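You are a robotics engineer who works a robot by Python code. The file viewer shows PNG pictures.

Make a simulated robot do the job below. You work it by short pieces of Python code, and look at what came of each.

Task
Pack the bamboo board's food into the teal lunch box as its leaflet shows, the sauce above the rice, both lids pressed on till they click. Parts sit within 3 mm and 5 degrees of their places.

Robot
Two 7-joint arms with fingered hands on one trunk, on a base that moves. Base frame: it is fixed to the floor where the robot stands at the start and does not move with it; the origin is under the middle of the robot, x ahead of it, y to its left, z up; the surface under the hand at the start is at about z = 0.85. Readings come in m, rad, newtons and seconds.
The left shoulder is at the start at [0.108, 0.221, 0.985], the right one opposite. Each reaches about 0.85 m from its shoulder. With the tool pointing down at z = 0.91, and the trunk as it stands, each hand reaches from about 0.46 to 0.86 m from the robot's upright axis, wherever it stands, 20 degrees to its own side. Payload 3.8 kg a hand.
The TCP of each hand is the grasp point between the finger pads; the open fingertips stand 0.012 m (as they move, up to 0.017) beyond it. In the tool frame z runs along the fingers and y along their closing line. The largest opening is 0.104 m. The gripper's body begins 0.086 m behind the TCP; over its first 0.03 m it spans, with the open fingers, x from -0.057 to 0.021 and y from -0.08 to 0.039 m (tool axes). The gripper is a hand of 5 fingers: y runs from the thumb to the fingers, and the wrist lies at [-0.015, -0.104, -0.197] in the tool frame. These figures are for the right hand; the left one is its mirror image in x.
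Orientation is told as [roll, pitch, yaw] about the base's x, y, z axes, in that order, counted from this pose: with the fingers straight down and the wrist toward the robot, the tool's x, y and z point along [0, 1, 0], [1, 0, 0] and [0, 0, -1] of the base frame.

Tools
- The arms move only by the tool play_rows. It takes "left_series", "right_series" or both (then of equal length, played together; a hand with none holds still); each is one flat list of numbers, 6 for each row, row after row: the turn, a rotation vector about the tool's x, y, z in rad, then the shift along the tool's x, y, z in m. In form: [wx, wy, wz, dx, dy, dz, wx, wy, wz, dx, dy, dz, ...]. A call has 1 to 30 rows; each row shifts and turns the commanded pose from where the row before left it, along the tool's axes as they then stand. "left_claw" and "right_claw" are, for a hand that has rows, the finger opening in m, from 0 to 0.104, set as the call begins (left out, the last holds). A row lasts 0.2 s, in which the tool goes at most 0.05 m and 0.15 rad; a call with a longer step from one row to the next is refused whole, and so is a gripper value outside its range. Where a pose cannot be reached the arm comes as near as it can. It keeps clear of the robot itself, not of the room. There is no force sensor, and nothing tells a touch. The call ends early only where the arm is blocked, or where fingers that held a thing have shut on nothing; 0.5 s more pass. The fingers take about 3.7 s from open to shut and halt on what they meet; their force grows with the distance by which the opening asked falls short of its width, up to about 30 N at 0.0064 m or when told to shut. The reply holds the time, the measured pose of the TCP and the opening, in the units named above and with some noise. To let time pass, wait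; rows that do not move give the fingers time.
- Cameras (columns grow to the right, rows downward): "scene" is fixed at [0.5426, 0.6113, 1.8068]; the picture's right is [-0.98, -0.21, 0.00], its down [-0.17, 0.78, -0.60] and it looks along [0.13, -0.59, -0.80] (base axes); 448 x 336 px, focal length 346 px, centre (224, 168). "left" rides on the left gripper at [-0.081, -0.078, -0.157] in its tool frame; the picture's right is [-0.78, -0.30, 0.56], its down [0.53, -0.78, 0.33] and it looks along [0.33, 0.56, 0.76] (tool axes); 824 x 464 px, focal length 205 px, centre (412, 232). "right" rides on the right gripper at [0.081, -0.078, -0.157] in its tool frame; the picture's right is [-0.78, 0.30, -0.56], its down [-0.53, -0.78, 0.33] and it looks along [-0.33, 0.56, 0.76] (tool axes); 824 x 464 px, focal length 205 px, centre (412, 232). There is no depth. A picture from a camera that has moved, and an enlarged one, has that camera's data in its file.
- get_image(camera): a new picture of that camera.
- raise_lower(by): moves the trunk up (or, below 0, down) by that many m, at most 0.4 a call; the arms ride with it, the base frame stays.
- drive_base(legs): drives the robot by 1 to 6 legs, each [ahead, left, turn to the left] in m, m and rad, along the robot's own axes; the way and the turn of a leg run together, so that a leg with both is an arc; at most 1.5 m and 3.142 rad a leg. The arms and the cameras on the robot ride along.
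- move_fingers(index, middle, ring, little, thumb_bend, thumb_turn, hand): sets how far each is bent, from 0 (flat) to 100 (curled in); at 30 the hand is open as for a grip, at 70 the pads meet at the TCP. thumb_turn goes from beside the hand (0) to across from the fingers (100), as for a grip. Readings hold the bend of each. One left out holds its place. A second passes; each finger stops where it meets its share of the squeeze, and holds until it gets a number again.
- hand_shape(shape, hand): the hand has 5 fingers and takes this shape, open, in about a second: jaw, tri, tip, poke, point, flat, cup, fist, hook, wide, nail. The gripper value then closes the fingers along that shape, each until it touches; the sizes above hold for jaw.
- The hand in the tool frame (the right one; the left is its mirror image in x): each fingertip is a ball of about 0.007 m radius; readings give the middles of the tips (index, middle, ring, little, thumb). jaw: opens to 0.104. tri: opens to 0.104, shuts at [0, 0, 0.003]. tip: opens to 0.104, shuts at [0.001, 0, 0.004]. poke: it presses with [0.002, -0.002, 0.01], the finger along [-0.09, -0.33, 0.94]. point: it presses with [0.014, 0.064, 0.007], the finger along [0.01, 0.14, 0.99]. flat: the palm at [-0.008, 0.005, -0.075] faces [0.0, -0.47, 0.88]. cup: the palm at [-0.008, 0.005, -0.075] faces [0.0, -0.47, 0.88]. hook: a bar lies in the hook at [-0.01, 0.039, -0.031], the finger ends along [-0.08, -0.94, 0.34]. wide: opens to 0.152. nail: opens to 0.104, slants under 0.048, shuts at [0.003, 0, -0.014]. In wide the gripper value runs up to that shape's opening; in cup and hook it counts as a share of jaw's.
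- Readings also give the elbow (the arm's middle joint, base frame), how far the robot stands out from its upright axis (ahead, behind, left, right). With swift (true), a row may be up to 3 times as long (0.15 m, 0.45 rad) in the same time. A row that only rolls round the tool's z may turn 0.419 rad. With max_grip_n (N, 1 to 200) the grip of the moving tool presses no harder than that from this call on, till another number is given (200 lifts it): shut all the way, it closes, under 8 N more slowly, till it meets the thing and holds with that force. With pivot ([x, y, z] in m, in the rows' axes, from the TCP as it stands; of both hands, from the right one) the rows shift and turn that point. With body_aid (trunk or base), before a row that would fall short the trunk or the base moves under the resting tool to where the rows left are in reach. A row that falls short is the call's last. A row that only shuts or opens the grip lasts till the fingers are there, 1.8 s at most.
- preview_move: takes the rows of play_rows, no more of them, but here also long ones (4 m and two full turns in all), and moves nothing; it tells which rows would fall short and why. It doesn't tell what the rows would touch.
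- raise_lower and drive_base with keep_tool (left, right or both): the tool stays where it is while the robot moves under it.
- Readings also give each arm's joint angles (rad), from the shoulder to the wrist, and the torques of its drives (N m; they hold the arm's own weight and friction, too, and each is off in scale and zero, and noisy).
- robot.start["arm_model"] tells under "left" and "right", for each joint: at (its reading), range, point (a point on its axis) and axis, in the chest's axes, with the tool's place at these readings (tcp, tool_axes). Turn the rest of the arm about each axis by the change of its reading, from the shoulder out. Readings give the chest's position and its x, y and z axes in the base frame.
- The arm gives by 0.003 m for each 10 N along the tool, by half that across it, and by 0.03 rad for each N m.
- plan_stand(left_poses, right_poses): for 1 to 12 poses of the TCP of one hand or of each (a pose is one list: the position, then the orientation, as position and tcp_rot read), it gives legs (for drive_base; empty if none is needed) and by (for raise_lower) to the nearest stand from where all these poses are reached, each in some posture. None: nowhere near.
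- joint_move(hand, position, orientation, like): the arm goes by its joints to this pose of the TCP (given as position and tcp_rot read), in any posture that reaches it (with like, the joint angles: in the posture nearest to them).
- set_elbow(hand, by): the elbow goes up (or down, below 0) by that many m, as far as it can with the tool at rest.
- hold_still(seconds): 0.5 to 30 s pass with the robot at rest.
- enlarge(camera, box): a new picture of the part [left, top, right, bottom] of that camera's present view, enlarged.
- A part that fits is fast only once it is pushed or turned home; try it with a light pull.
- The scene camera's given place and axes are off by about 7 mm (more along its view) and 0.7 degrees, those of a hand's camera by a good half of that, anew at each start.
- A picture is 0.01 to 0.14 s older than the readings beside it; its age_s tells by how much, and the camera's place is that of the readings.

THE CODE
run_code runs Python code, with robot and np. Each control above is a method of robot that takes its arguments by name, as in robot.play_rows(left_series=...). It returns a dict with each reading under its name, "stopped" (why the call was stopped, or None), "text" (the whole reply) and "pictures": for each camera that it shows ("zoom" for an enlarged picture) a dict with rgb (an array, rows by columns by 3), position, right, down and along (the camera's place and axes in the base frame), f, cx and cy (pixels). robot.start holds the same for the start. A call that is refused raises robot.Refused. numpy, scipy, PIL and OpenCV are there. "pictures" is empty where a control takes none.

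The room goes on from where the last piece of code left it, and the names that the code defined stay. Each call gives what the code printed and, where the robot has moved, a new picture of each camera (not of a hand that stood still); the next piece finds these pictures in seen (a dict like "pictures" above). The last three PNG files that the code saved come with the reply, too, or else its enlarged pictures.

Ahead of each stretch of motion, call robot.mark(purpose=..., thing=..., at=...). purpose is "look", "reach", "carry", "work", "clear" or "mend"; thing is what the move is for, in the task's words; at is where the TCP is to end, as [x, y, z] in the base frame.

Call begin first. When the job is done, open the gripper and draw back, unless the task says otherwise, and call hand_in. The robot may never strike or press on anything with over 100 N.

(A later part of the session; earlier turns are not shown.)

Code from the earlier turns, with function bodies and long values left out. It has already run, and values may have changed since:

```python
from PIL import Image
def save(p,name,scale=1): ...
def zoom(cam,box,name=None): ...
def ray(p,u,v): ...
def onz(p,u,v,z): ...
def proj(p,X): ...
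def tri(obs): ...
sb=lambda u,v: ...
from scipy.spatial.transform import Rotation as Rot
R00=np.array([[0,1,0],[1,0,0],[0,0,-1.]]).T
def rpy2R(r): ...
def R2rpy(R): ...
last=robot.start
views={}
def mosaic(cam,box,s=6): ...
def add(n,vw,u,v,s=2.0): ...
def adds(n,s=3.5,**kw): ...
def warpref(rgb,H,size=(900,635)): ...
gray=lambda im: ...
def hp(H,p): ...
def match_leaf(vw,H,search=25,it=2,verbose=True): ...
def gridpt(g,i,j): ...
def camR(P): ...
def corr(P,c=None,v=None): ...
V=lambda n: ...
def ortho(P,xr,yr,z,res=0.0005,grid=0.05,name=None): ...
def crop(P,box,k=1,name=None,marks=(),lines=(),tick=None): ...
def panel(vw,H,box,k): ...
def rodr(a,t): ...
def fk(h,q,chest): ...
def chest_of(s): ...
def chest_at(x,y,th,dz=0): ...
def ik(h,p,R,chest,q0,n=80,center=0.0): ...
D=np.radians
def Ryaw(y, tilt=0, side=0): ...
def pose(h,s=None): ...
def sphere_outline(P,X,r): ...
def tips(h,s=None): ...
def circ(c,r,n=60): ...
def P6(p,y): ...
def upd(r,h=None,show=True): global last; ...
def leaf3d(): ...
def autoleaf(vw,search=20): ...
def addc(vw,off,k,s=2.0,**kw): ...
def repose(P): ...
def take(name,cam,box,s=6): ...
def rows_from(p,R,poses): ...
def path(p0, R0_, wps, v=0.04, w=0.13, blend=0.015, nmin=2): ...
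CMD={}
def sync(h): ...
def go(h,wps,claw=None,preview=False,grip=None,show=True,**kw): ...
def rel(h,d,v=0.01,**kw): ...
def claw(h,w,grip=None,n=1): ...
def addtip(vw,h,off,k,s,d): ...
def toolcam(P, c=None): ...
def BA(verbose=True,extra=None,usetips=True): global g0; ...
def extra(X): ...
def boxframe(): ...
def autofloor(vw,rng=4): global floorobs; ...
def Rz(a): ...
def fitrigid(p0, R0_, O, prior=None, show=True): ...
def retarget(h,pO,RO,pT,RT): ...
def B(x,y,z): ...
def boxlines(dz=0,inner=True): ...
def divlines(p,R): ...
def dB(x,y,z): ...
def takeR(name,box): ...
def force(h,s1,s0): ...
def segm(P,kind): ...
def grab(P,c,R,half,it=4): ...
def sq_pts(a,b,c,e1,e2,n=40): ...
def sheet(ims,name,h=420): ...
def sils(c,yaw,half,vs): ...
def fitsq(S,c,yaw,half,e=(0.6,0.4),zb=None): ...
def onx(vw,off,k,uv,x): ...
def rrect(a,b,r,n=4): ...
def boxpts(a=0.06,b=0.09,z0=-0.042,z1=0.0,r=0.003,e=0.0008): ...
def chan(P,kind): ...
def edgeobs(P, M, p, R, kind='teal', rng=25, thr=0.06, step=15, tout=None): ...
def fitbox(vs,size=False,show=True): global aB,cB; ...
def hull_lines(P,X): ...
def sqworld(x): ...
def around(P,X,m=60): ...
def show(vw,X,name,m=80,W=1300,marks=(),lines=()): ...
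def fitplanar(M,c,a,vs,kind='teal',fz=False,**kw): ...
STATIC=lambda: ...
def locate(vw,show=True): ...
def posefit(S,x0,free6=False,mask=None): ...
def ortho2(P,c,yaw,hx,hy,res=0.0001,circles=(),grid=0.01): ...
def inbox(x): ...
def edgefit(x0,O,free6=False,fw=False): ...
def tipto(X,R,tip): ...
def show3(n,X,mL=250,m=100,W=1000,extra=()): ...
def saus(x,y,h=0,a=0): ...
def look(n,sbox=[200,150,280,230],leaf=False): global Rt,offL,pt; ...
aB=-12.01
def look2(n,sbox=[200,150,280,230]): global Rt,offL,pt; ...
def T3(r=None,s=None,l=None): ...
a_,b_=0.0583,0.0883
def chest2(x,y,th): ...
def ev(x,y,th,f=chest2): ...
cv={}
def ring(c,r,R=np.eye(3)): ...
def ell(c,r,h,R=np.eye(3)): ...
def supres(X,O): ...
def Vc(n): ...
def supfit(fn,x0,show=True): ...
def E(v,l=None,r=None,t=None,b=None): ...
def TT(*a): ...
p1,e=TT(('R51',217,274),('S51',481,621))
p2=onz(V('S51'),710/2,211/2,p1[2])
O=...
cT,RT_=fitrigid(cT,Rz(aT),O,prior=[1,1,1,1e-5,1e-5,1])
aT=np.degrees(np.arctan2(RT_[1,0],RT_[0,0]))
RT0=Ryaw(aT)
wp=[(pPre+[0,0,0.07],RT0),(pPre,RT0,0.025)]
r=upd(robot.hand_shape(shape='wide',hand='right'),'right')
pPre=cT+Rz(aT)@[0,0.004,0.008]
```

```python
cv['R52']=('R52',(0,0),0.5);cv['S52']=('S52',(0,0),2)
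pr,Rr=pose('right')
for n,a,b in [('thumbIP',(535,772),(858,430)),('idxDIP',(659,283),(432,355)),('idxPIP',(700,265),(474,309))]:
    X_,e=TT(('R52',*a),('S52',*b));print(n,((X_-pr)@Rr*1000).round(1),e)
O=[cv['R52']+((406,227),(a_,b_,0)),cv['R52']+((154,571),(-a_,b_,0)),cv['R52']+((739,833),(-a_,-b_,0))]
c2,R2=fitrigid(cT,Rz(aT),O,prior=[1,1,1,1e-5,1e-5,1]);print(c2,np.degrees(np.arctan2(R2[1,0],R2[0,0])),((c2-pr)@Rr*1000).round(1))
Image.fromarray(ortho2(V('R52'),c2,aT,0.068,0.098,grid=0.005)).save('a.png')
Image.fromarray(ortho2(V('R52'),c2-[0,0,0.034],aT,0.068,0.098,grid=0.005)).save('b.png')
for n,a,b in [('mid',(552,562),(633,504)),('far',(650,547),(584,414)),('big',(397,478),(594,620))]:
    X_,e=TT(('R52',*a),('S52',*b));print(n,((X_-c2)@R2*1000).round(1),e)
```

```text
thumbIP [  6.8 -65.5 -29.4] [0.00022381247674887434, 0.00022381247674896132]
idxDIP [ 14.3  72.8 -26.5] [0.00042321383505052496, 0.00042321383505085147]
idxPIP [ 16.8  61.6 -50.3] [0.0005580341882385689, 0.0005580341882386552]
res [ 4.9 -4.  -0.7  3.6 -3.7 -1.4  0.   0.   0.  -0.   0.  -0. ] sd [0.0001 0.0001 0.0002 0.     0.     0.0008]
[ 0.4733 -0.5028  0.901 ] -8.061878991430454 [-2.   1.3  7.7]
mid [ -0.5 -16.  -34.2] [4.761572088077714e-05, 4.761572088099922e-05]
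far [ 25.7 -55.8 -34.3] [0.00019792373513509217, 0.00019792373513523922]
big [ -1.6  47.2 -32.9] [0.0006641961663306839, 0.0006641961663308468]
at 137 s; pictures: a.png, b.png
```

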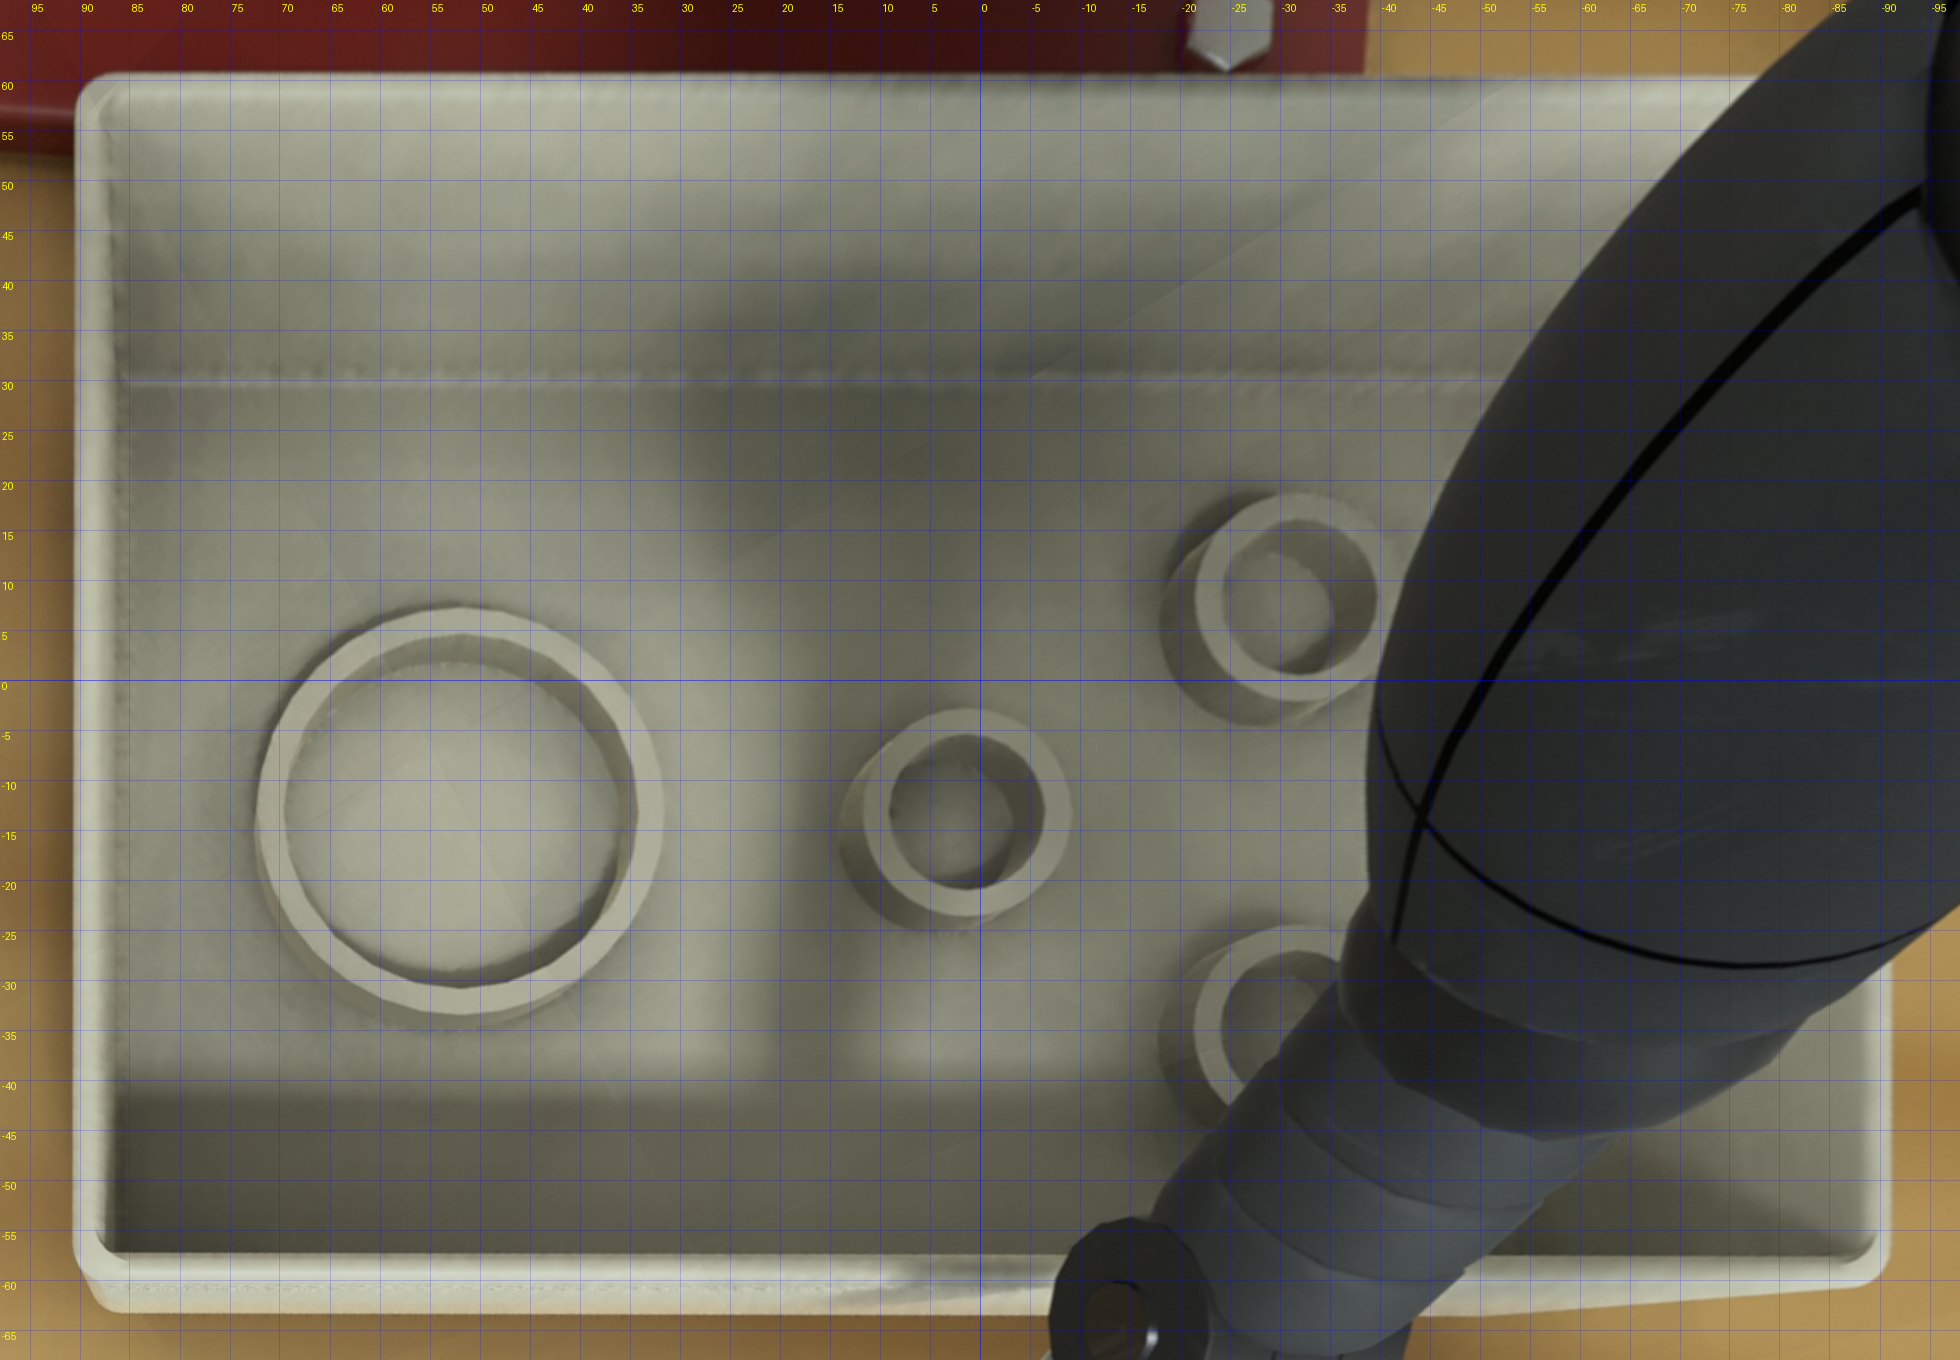

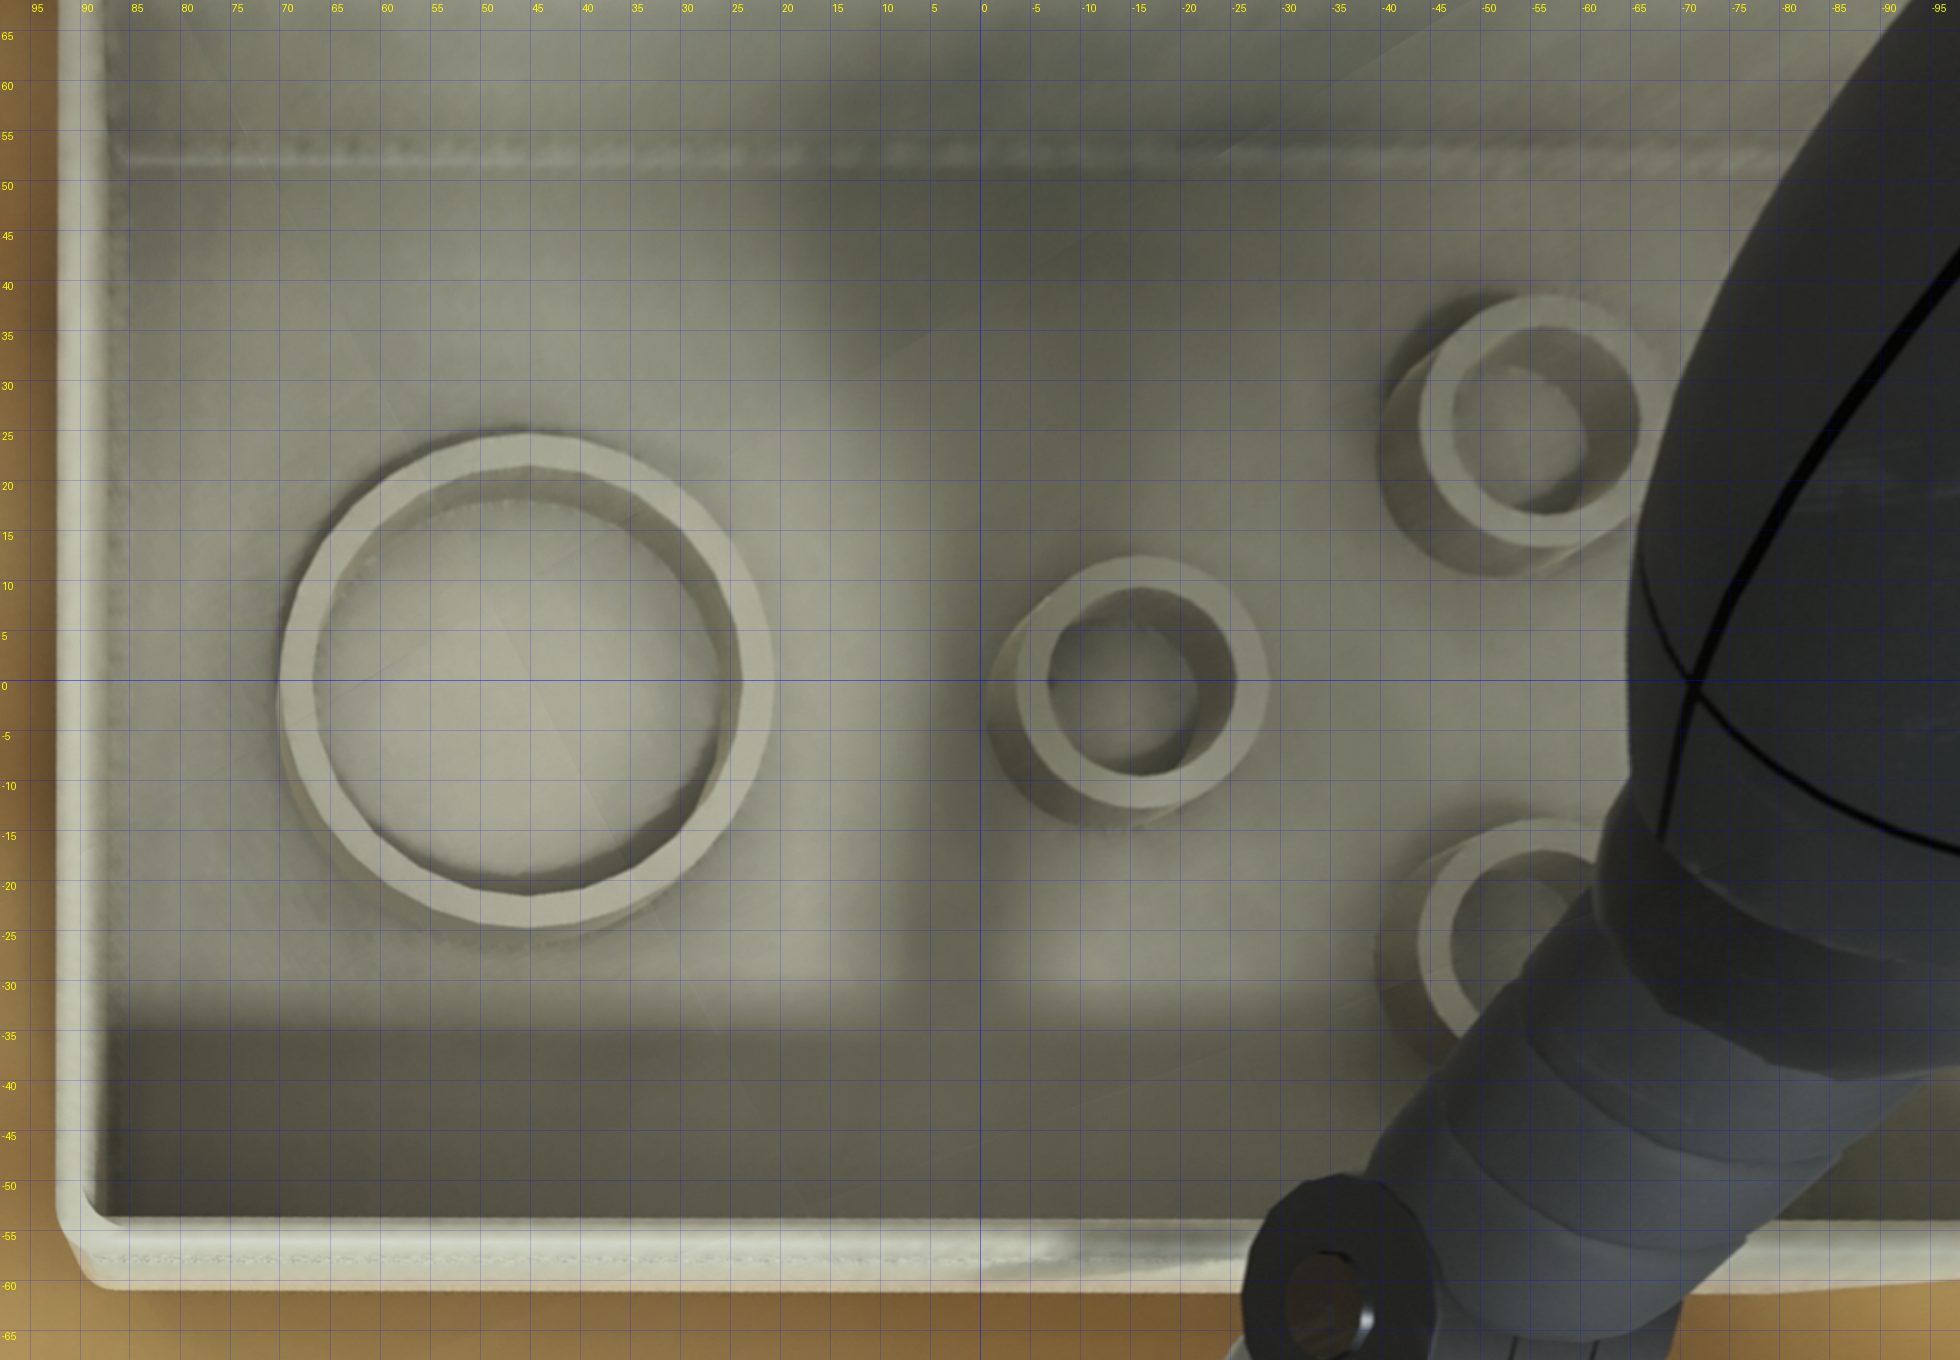

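```python
rel('right',Rz(aT)@[-0.0006,0.0005,-0.017],v=0.01)
claw('right',0.10,grip=15)
take('R53','right',[220,100,620,464]);take('S53','scene',[240,55,325,135])
Image.fromarray(views['R53']['rgb']).resize((1200,1092)).save('a.png')
crop(V('S53'),[0,0,510,480],2,'b.png',tick=50)
```

```text
right [ 0.4723 -0.4996  0.8921] [ 0.   -0.17 -7.91] w 0.1403 bend [19.0, 20.0, 17.0, 7.0, 0.0, 100.0] t 138.0
  rows 3 err mm [0.2 0.4 0.7] deg [-0.02 -0.17 -0.06] tq [7.04, 1.36, 7.69, -0.77, -0.29, -0.64, -0.01]
right [ 0.4717 -0.4996  0.8932] [ 0.17  0.06 -7.79] w 0.117 bend [27.0, 27.0, 27.0, 31.0, 13.0, 97.0] t 139.3
  tips [[0.0063, 0.0654, -0.002], [-0.0107, 0.064, 0.0017], [-0.0281, 0.0642, -0.0017], [-0.0427, 0.0564, -0.0192], [0.001, -0.066, -0.0018]]
at 139 s; pictures: scene, right, a.png, b.png
```

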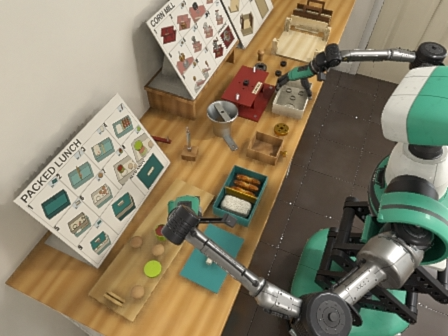

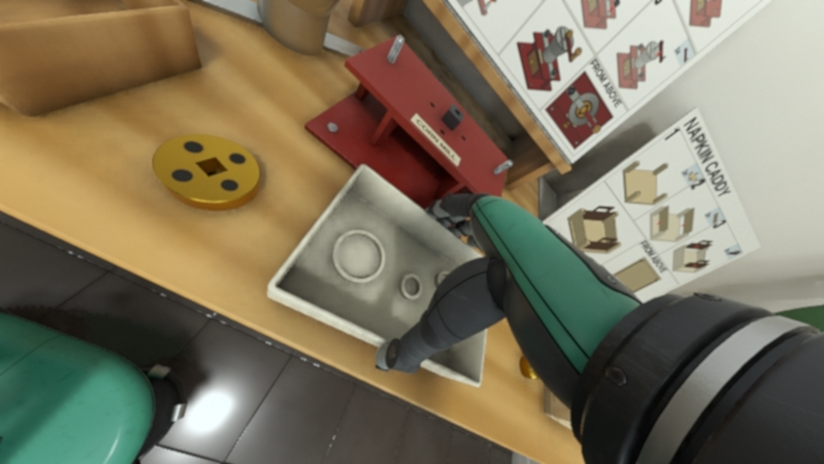

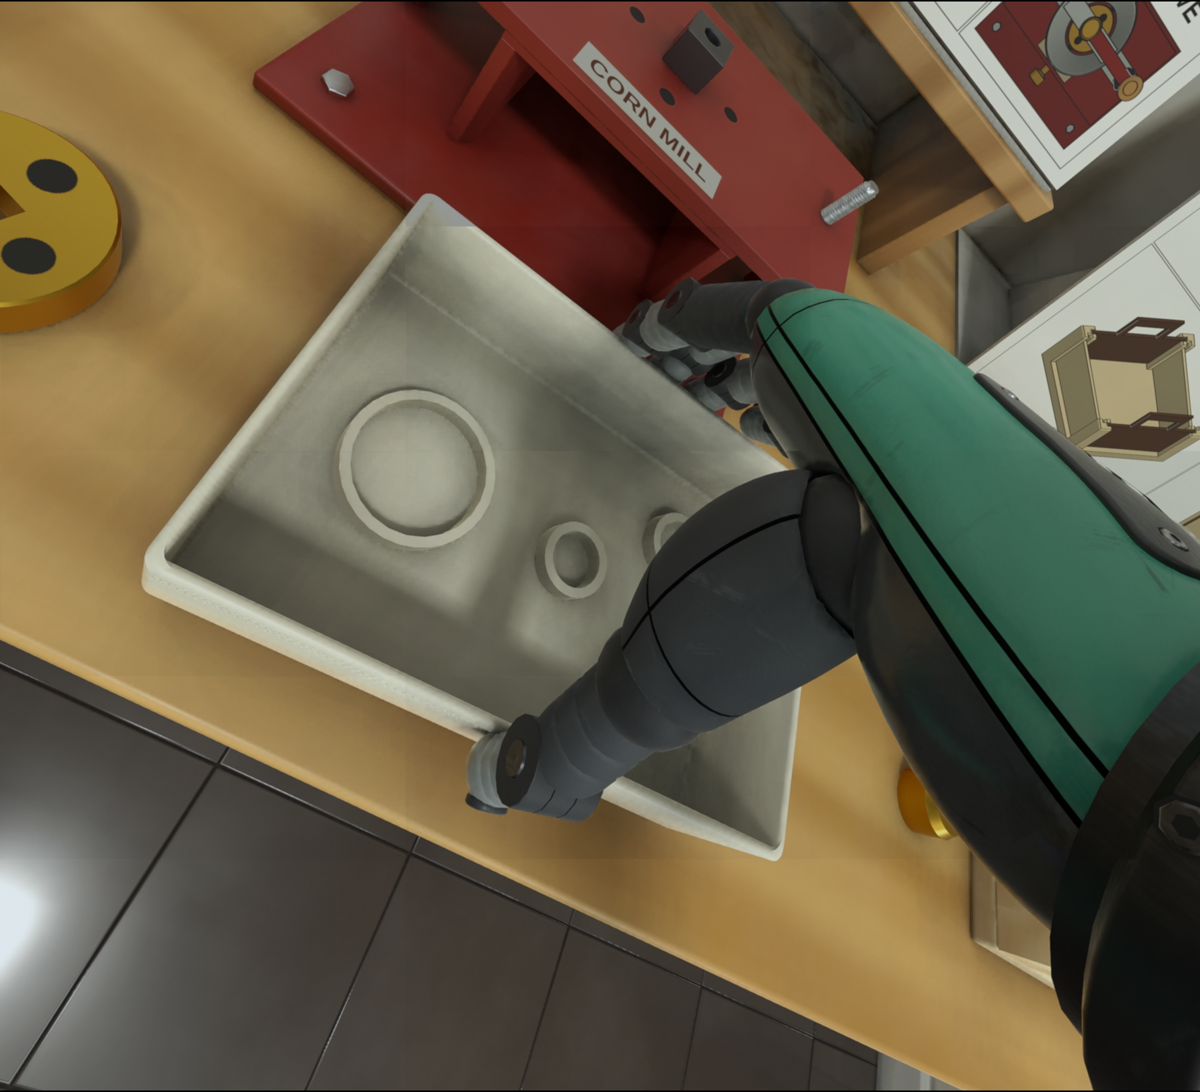

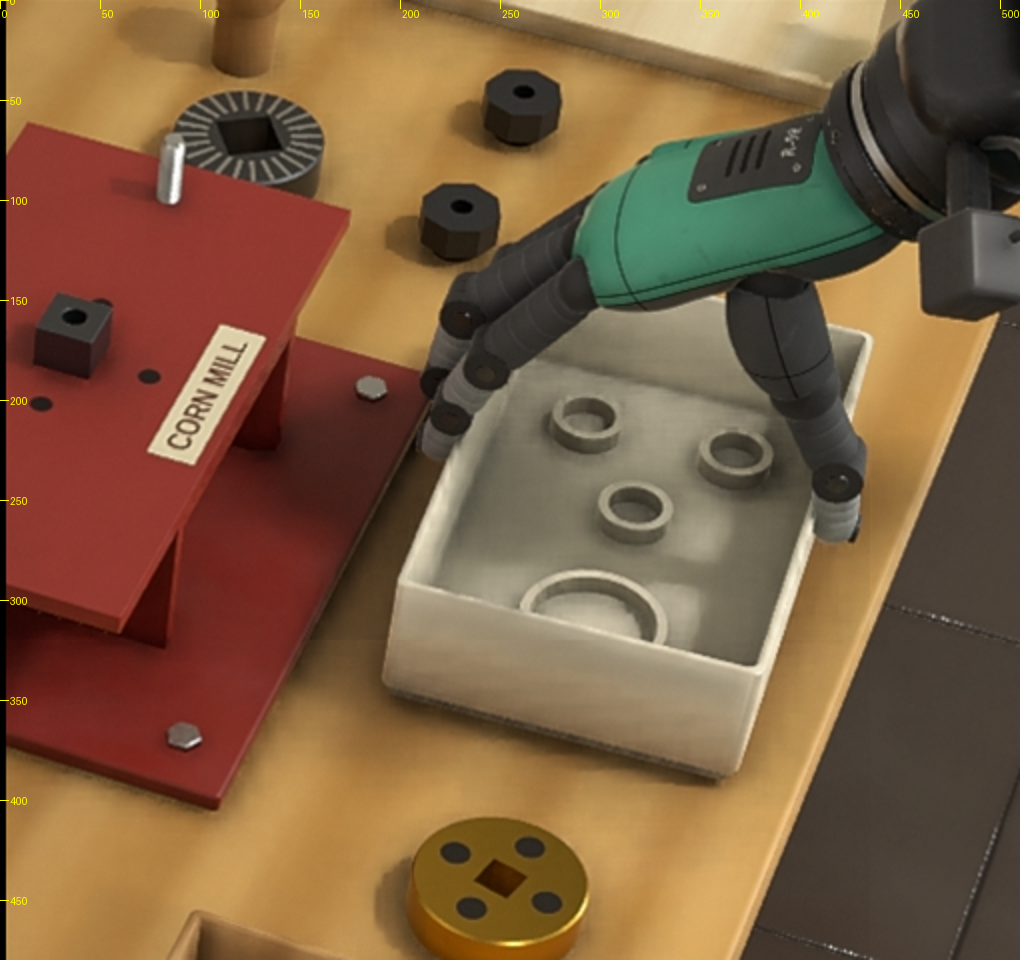

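```python
robot.mark(purpose='carry',thing='cream tray',at=B(0,0.004,0.034).tolist())
rel('right',[0,0,0.04],v=0.015)
print(last['right_fingertips'])
take('R54','right',[220,100,620,464]);take('S54','scene',[240,55,325,135])
Image.fromarray(views['R54']['rgb']).resize((1200,1092)).save('a.png')
crop(V('S54'),[0,0,510,480],2,'b.png',tick=50)
print(TT(('S52',560-360,912),('R51',0,0)) if 0 else '')
```

```text
right [ 0.4727 -0.4999  0.9315] [ 0.11 -0.06 -7.85] w 0.116 bend [26.0, 27.0, 27.0, 32.0, 16.0, 97.0] t 140.6
  rows 4 err mm [0.6 0.1 0.1] deg [ 0.11 -0.07 -0.  ] tq [8.37, 0.66, 8.2, -1.09, -0.23, -0.71, -0.01]
[[0.0062, 0.0659, -0.0013], [-0.0116, 0.065, 0.0013], [-0.0274, 0.0653, -0.0021], [-0.0434, 0.0561, -0.0193], [0.0009, -0.0652, -0.0015]]

at 141 s; pictures: scene, right, a.png, b.png
```

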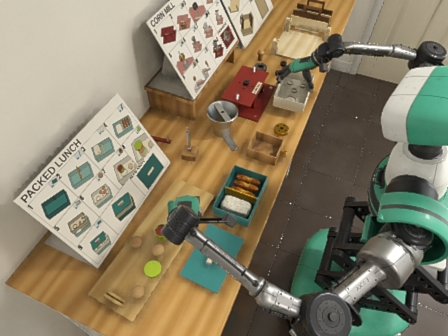

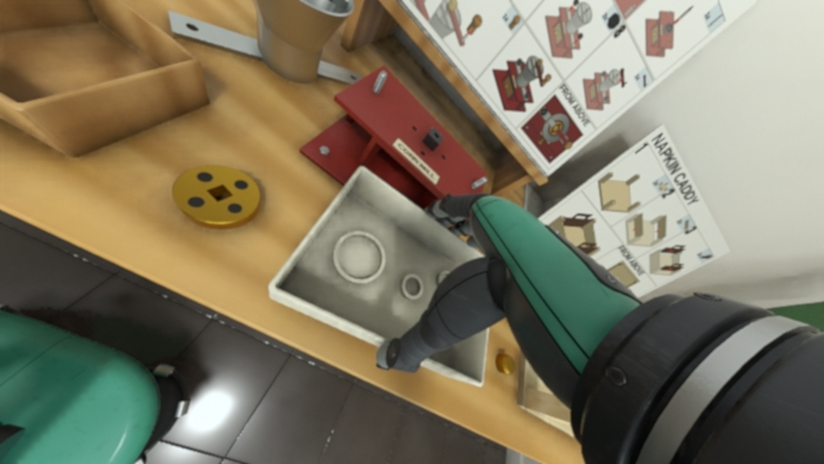

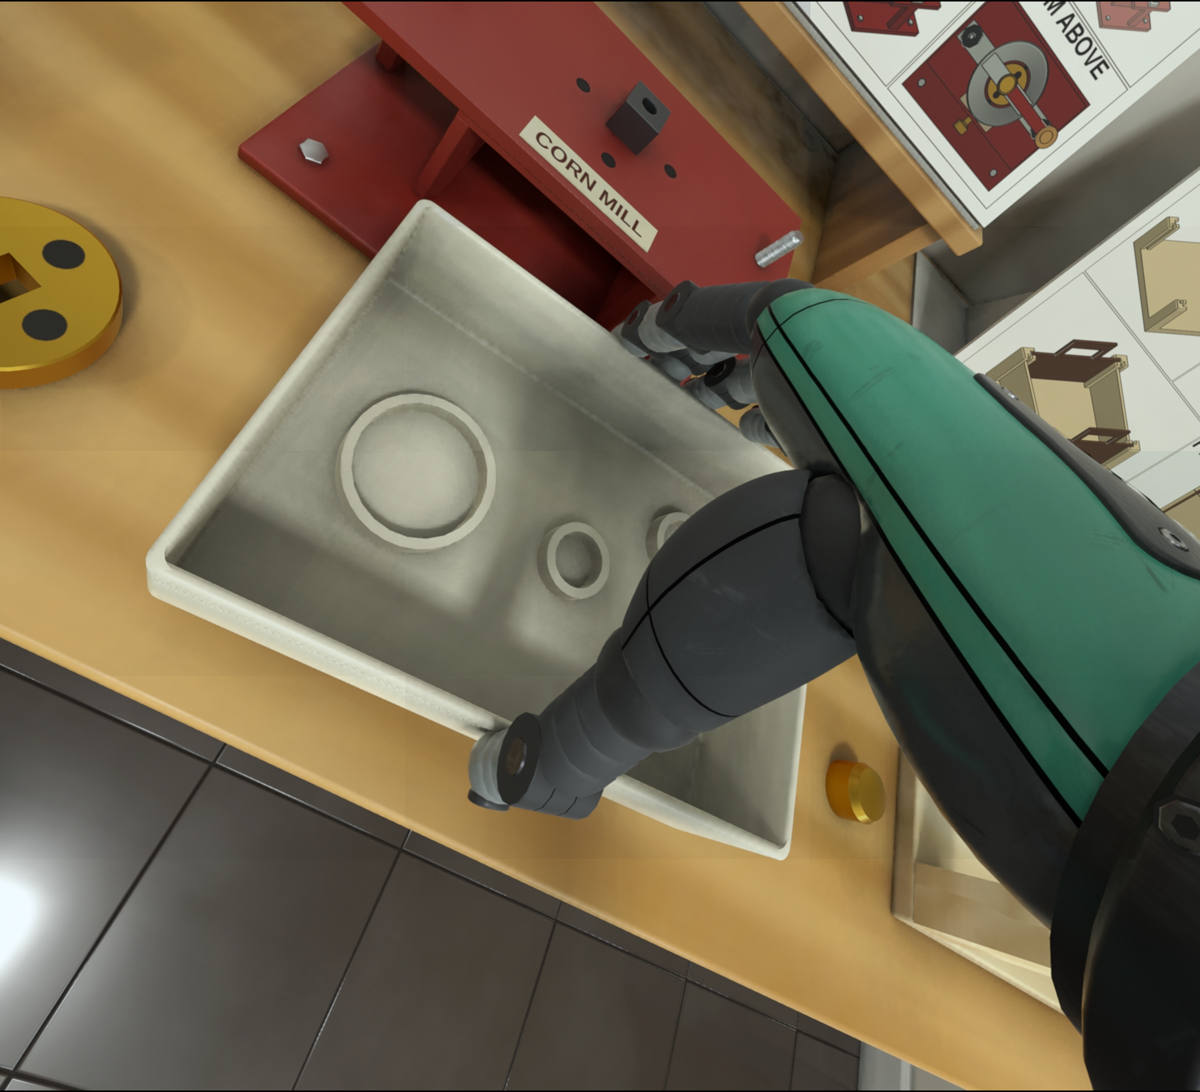

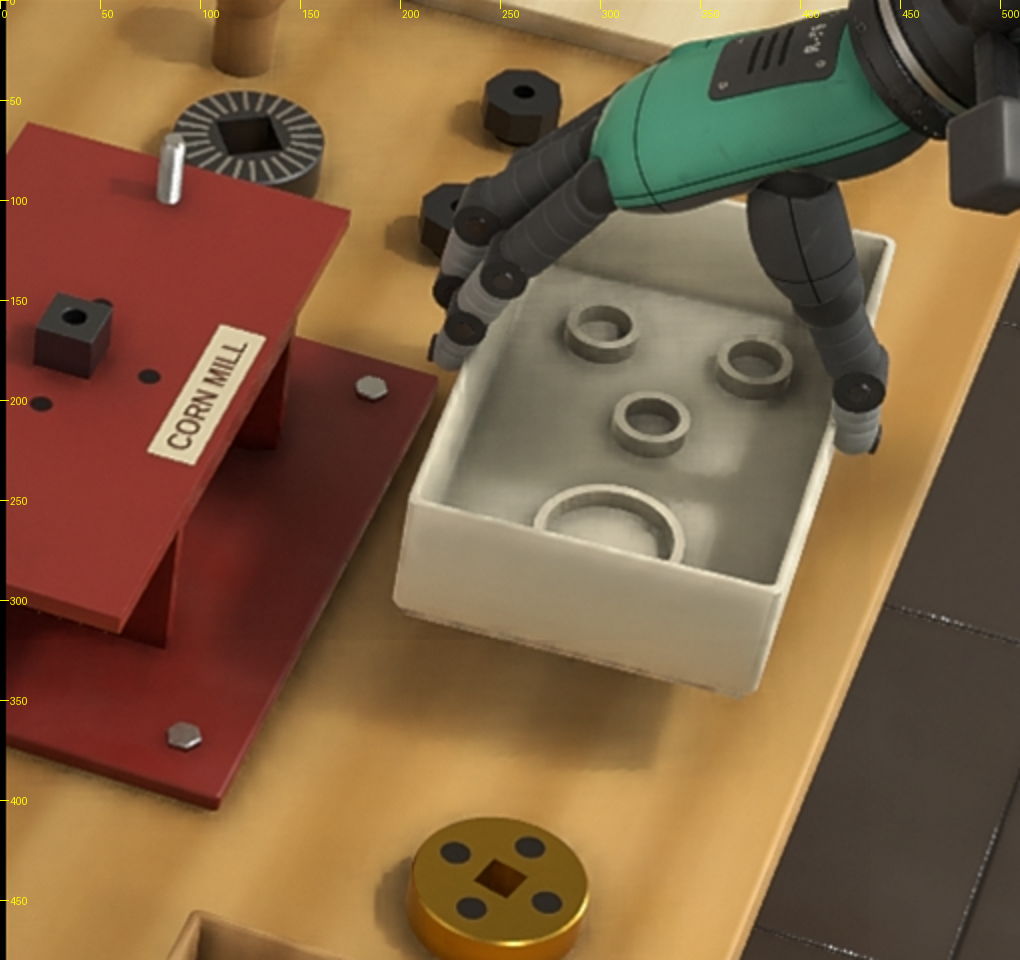

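```python
a2,b2=0.0585,0.0885
def trayR(v,FL,NL,NR,big,mid):
    c=(v,(0,0),0.5)
    return [c+(FL,(a2,b2,0)),c+(NL,(-a2,b2,0)),c+(NR,(-a2,-b2,0)),c+(big,(0,0.045,-0.034)),c+(mid,(0,-0.016,-0.034))]
def inhand(v,O):
    Q=V(v);T=toolcam(views[v]);Rt=camR(Q)@camR(T).T;pt=Q['position']-Rt@T['position']
    p,R=fitrigid(pt,Rz(aT),O);print(v,'in hand',((p-pt)@Rt*1000).round(1),np.degrees(Rot.from_matrix(R00@Rt.T@R).as_rotvec()).round(2),'world',p,np.degrees(Rot.from_matrix(R).as_rotvec()).round(2))
    return Rt.T@(p-pt),Rt.T@R
inhand('R52',trayR('R52',(406,227),(154,571),(739,833),(400,479),(552,562)))
inhand('R53',trayR('R53',(429,200),(156,555),(776,854),(420,467),(575,559)))
pI,RI=inhand('R54',trayR('R54',(424,205),(157,557),(784,852),(421,470),(578,560)))
# tray rim goes to 0.045 above box rim when seated
RTg=Rz(aB)@RI.T;pTg=B(0,0,0.045+0.018)-RTg@pI
p0,R0_=CMD['right']
wp=[(p0+[0,0.02,0.045],R0_),(pTg+dB(0,-0.06,0.022),RTg),(pTg,RTg,0.02)]
go('right',wp,preview=True,blend=0.04,v=0.035)
print(pTg,R2rpy(RTg))
```

```text
res [-0.2  0.1 -1.7  0.1  0.7 -1.3  6.  -0.9 -4.2  2.2] sd [0.0001 0.0001 0.0002 0.0037 0.0032 0.0009]
R52 in hand [-2.1  1.7  8.2] [ 0.43  2.18 -0.12] world [ 0.4735 -0.5028  0.9003] [ 0.63  1.99 -8.01]
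res [ 1.4  0.8 -2.2  0.   0.6 -2.   3.5 -0.5 -2.3  2.1] sd [0.0001 0.0001 0.0002 0.0036 0.0031 0.0009]
R53 in hand [-2.4  1.  -6.9] [ 0.13  1.59 -1.29] world [ 0.4726 -0.5019  0.9001] [ 0.4   1.66 -9.08]
res [ 2.1  1.5 -2.2  0.5  1.1 -1.5  3.  -1.1 -3.1  0.7] sd [0.0001 0.0001 0.0002 0.0038 0.0031 0.0009]
R54 in hand [-2.4  1.5 -6.6] [-1.42  2.01 -1.  ] world [ 0.4739 -0.502   0.9383] [-1.18  2.   -8.85]
19 rows; every row is in reach
right fingertips at the last pose, as now bent (base frame): [[0.663, -0.005, 0.956], [0.659, -0.021, 0.954], [0.655, -0.038, 0.956], [0.643, -0.051, 0.973], [0.533, 0.015, 0.952]]
[0.5974 0.0018 0.9519] [ 0.0245 -0.0353 -0.1923]
at 141 s; pictures: scene
```

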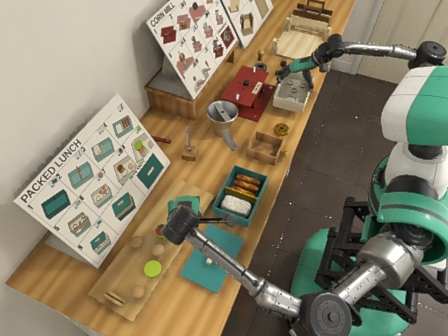

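```python
RI=R00.T@Rot.from_rotvec(D(np.array([-1.85,0.25,-1.0]))).as_matrix();pI=np.array([-0.0024,0.0008,-0.0078])
RTg=Rz(aB)@RI.T;pTg=B(0,0,0.045+0.014)-RTg@pI
wp=[(p0+[0,0.02,0.045],R0_),(pTg+dB(0,-0.06,0.026),RTg),(pTg,RTg,0.015)]
go('right',wp,blend=0.04,v=0.035)
take('R55','right',[220,100,620,464]);take('S55','scene',[200,135,280,230]);take('L55','left',[400,30,720,410])
Image.fromarray(views['R55']['rgb']).resize((1200,1092)).save('a.png')
crop(V('S55'),[0,0,480,570],2,'b.png',tick=50)
crop(V('L55'),[200,0,1200,1200],1,'c.png',tick=100)
```

```text
right [0.599  0.0032 0.9464] [  2.01  -0.52 -11.  ] w 0.1146 bend [27.0, 28.0, 28.0, 32.0, 13.0, 97.0] t 145.2
  rows 20 err mm [ 1.1  1.4 -0.4] deg [ 0.11 -0.28 -0.  ] tq [15.35, 0.76, 8.08, -0.48, -0.98, -0.1, 0.03]
at 145 s; pictures: scene, right, a.png, b.png, c.png
```

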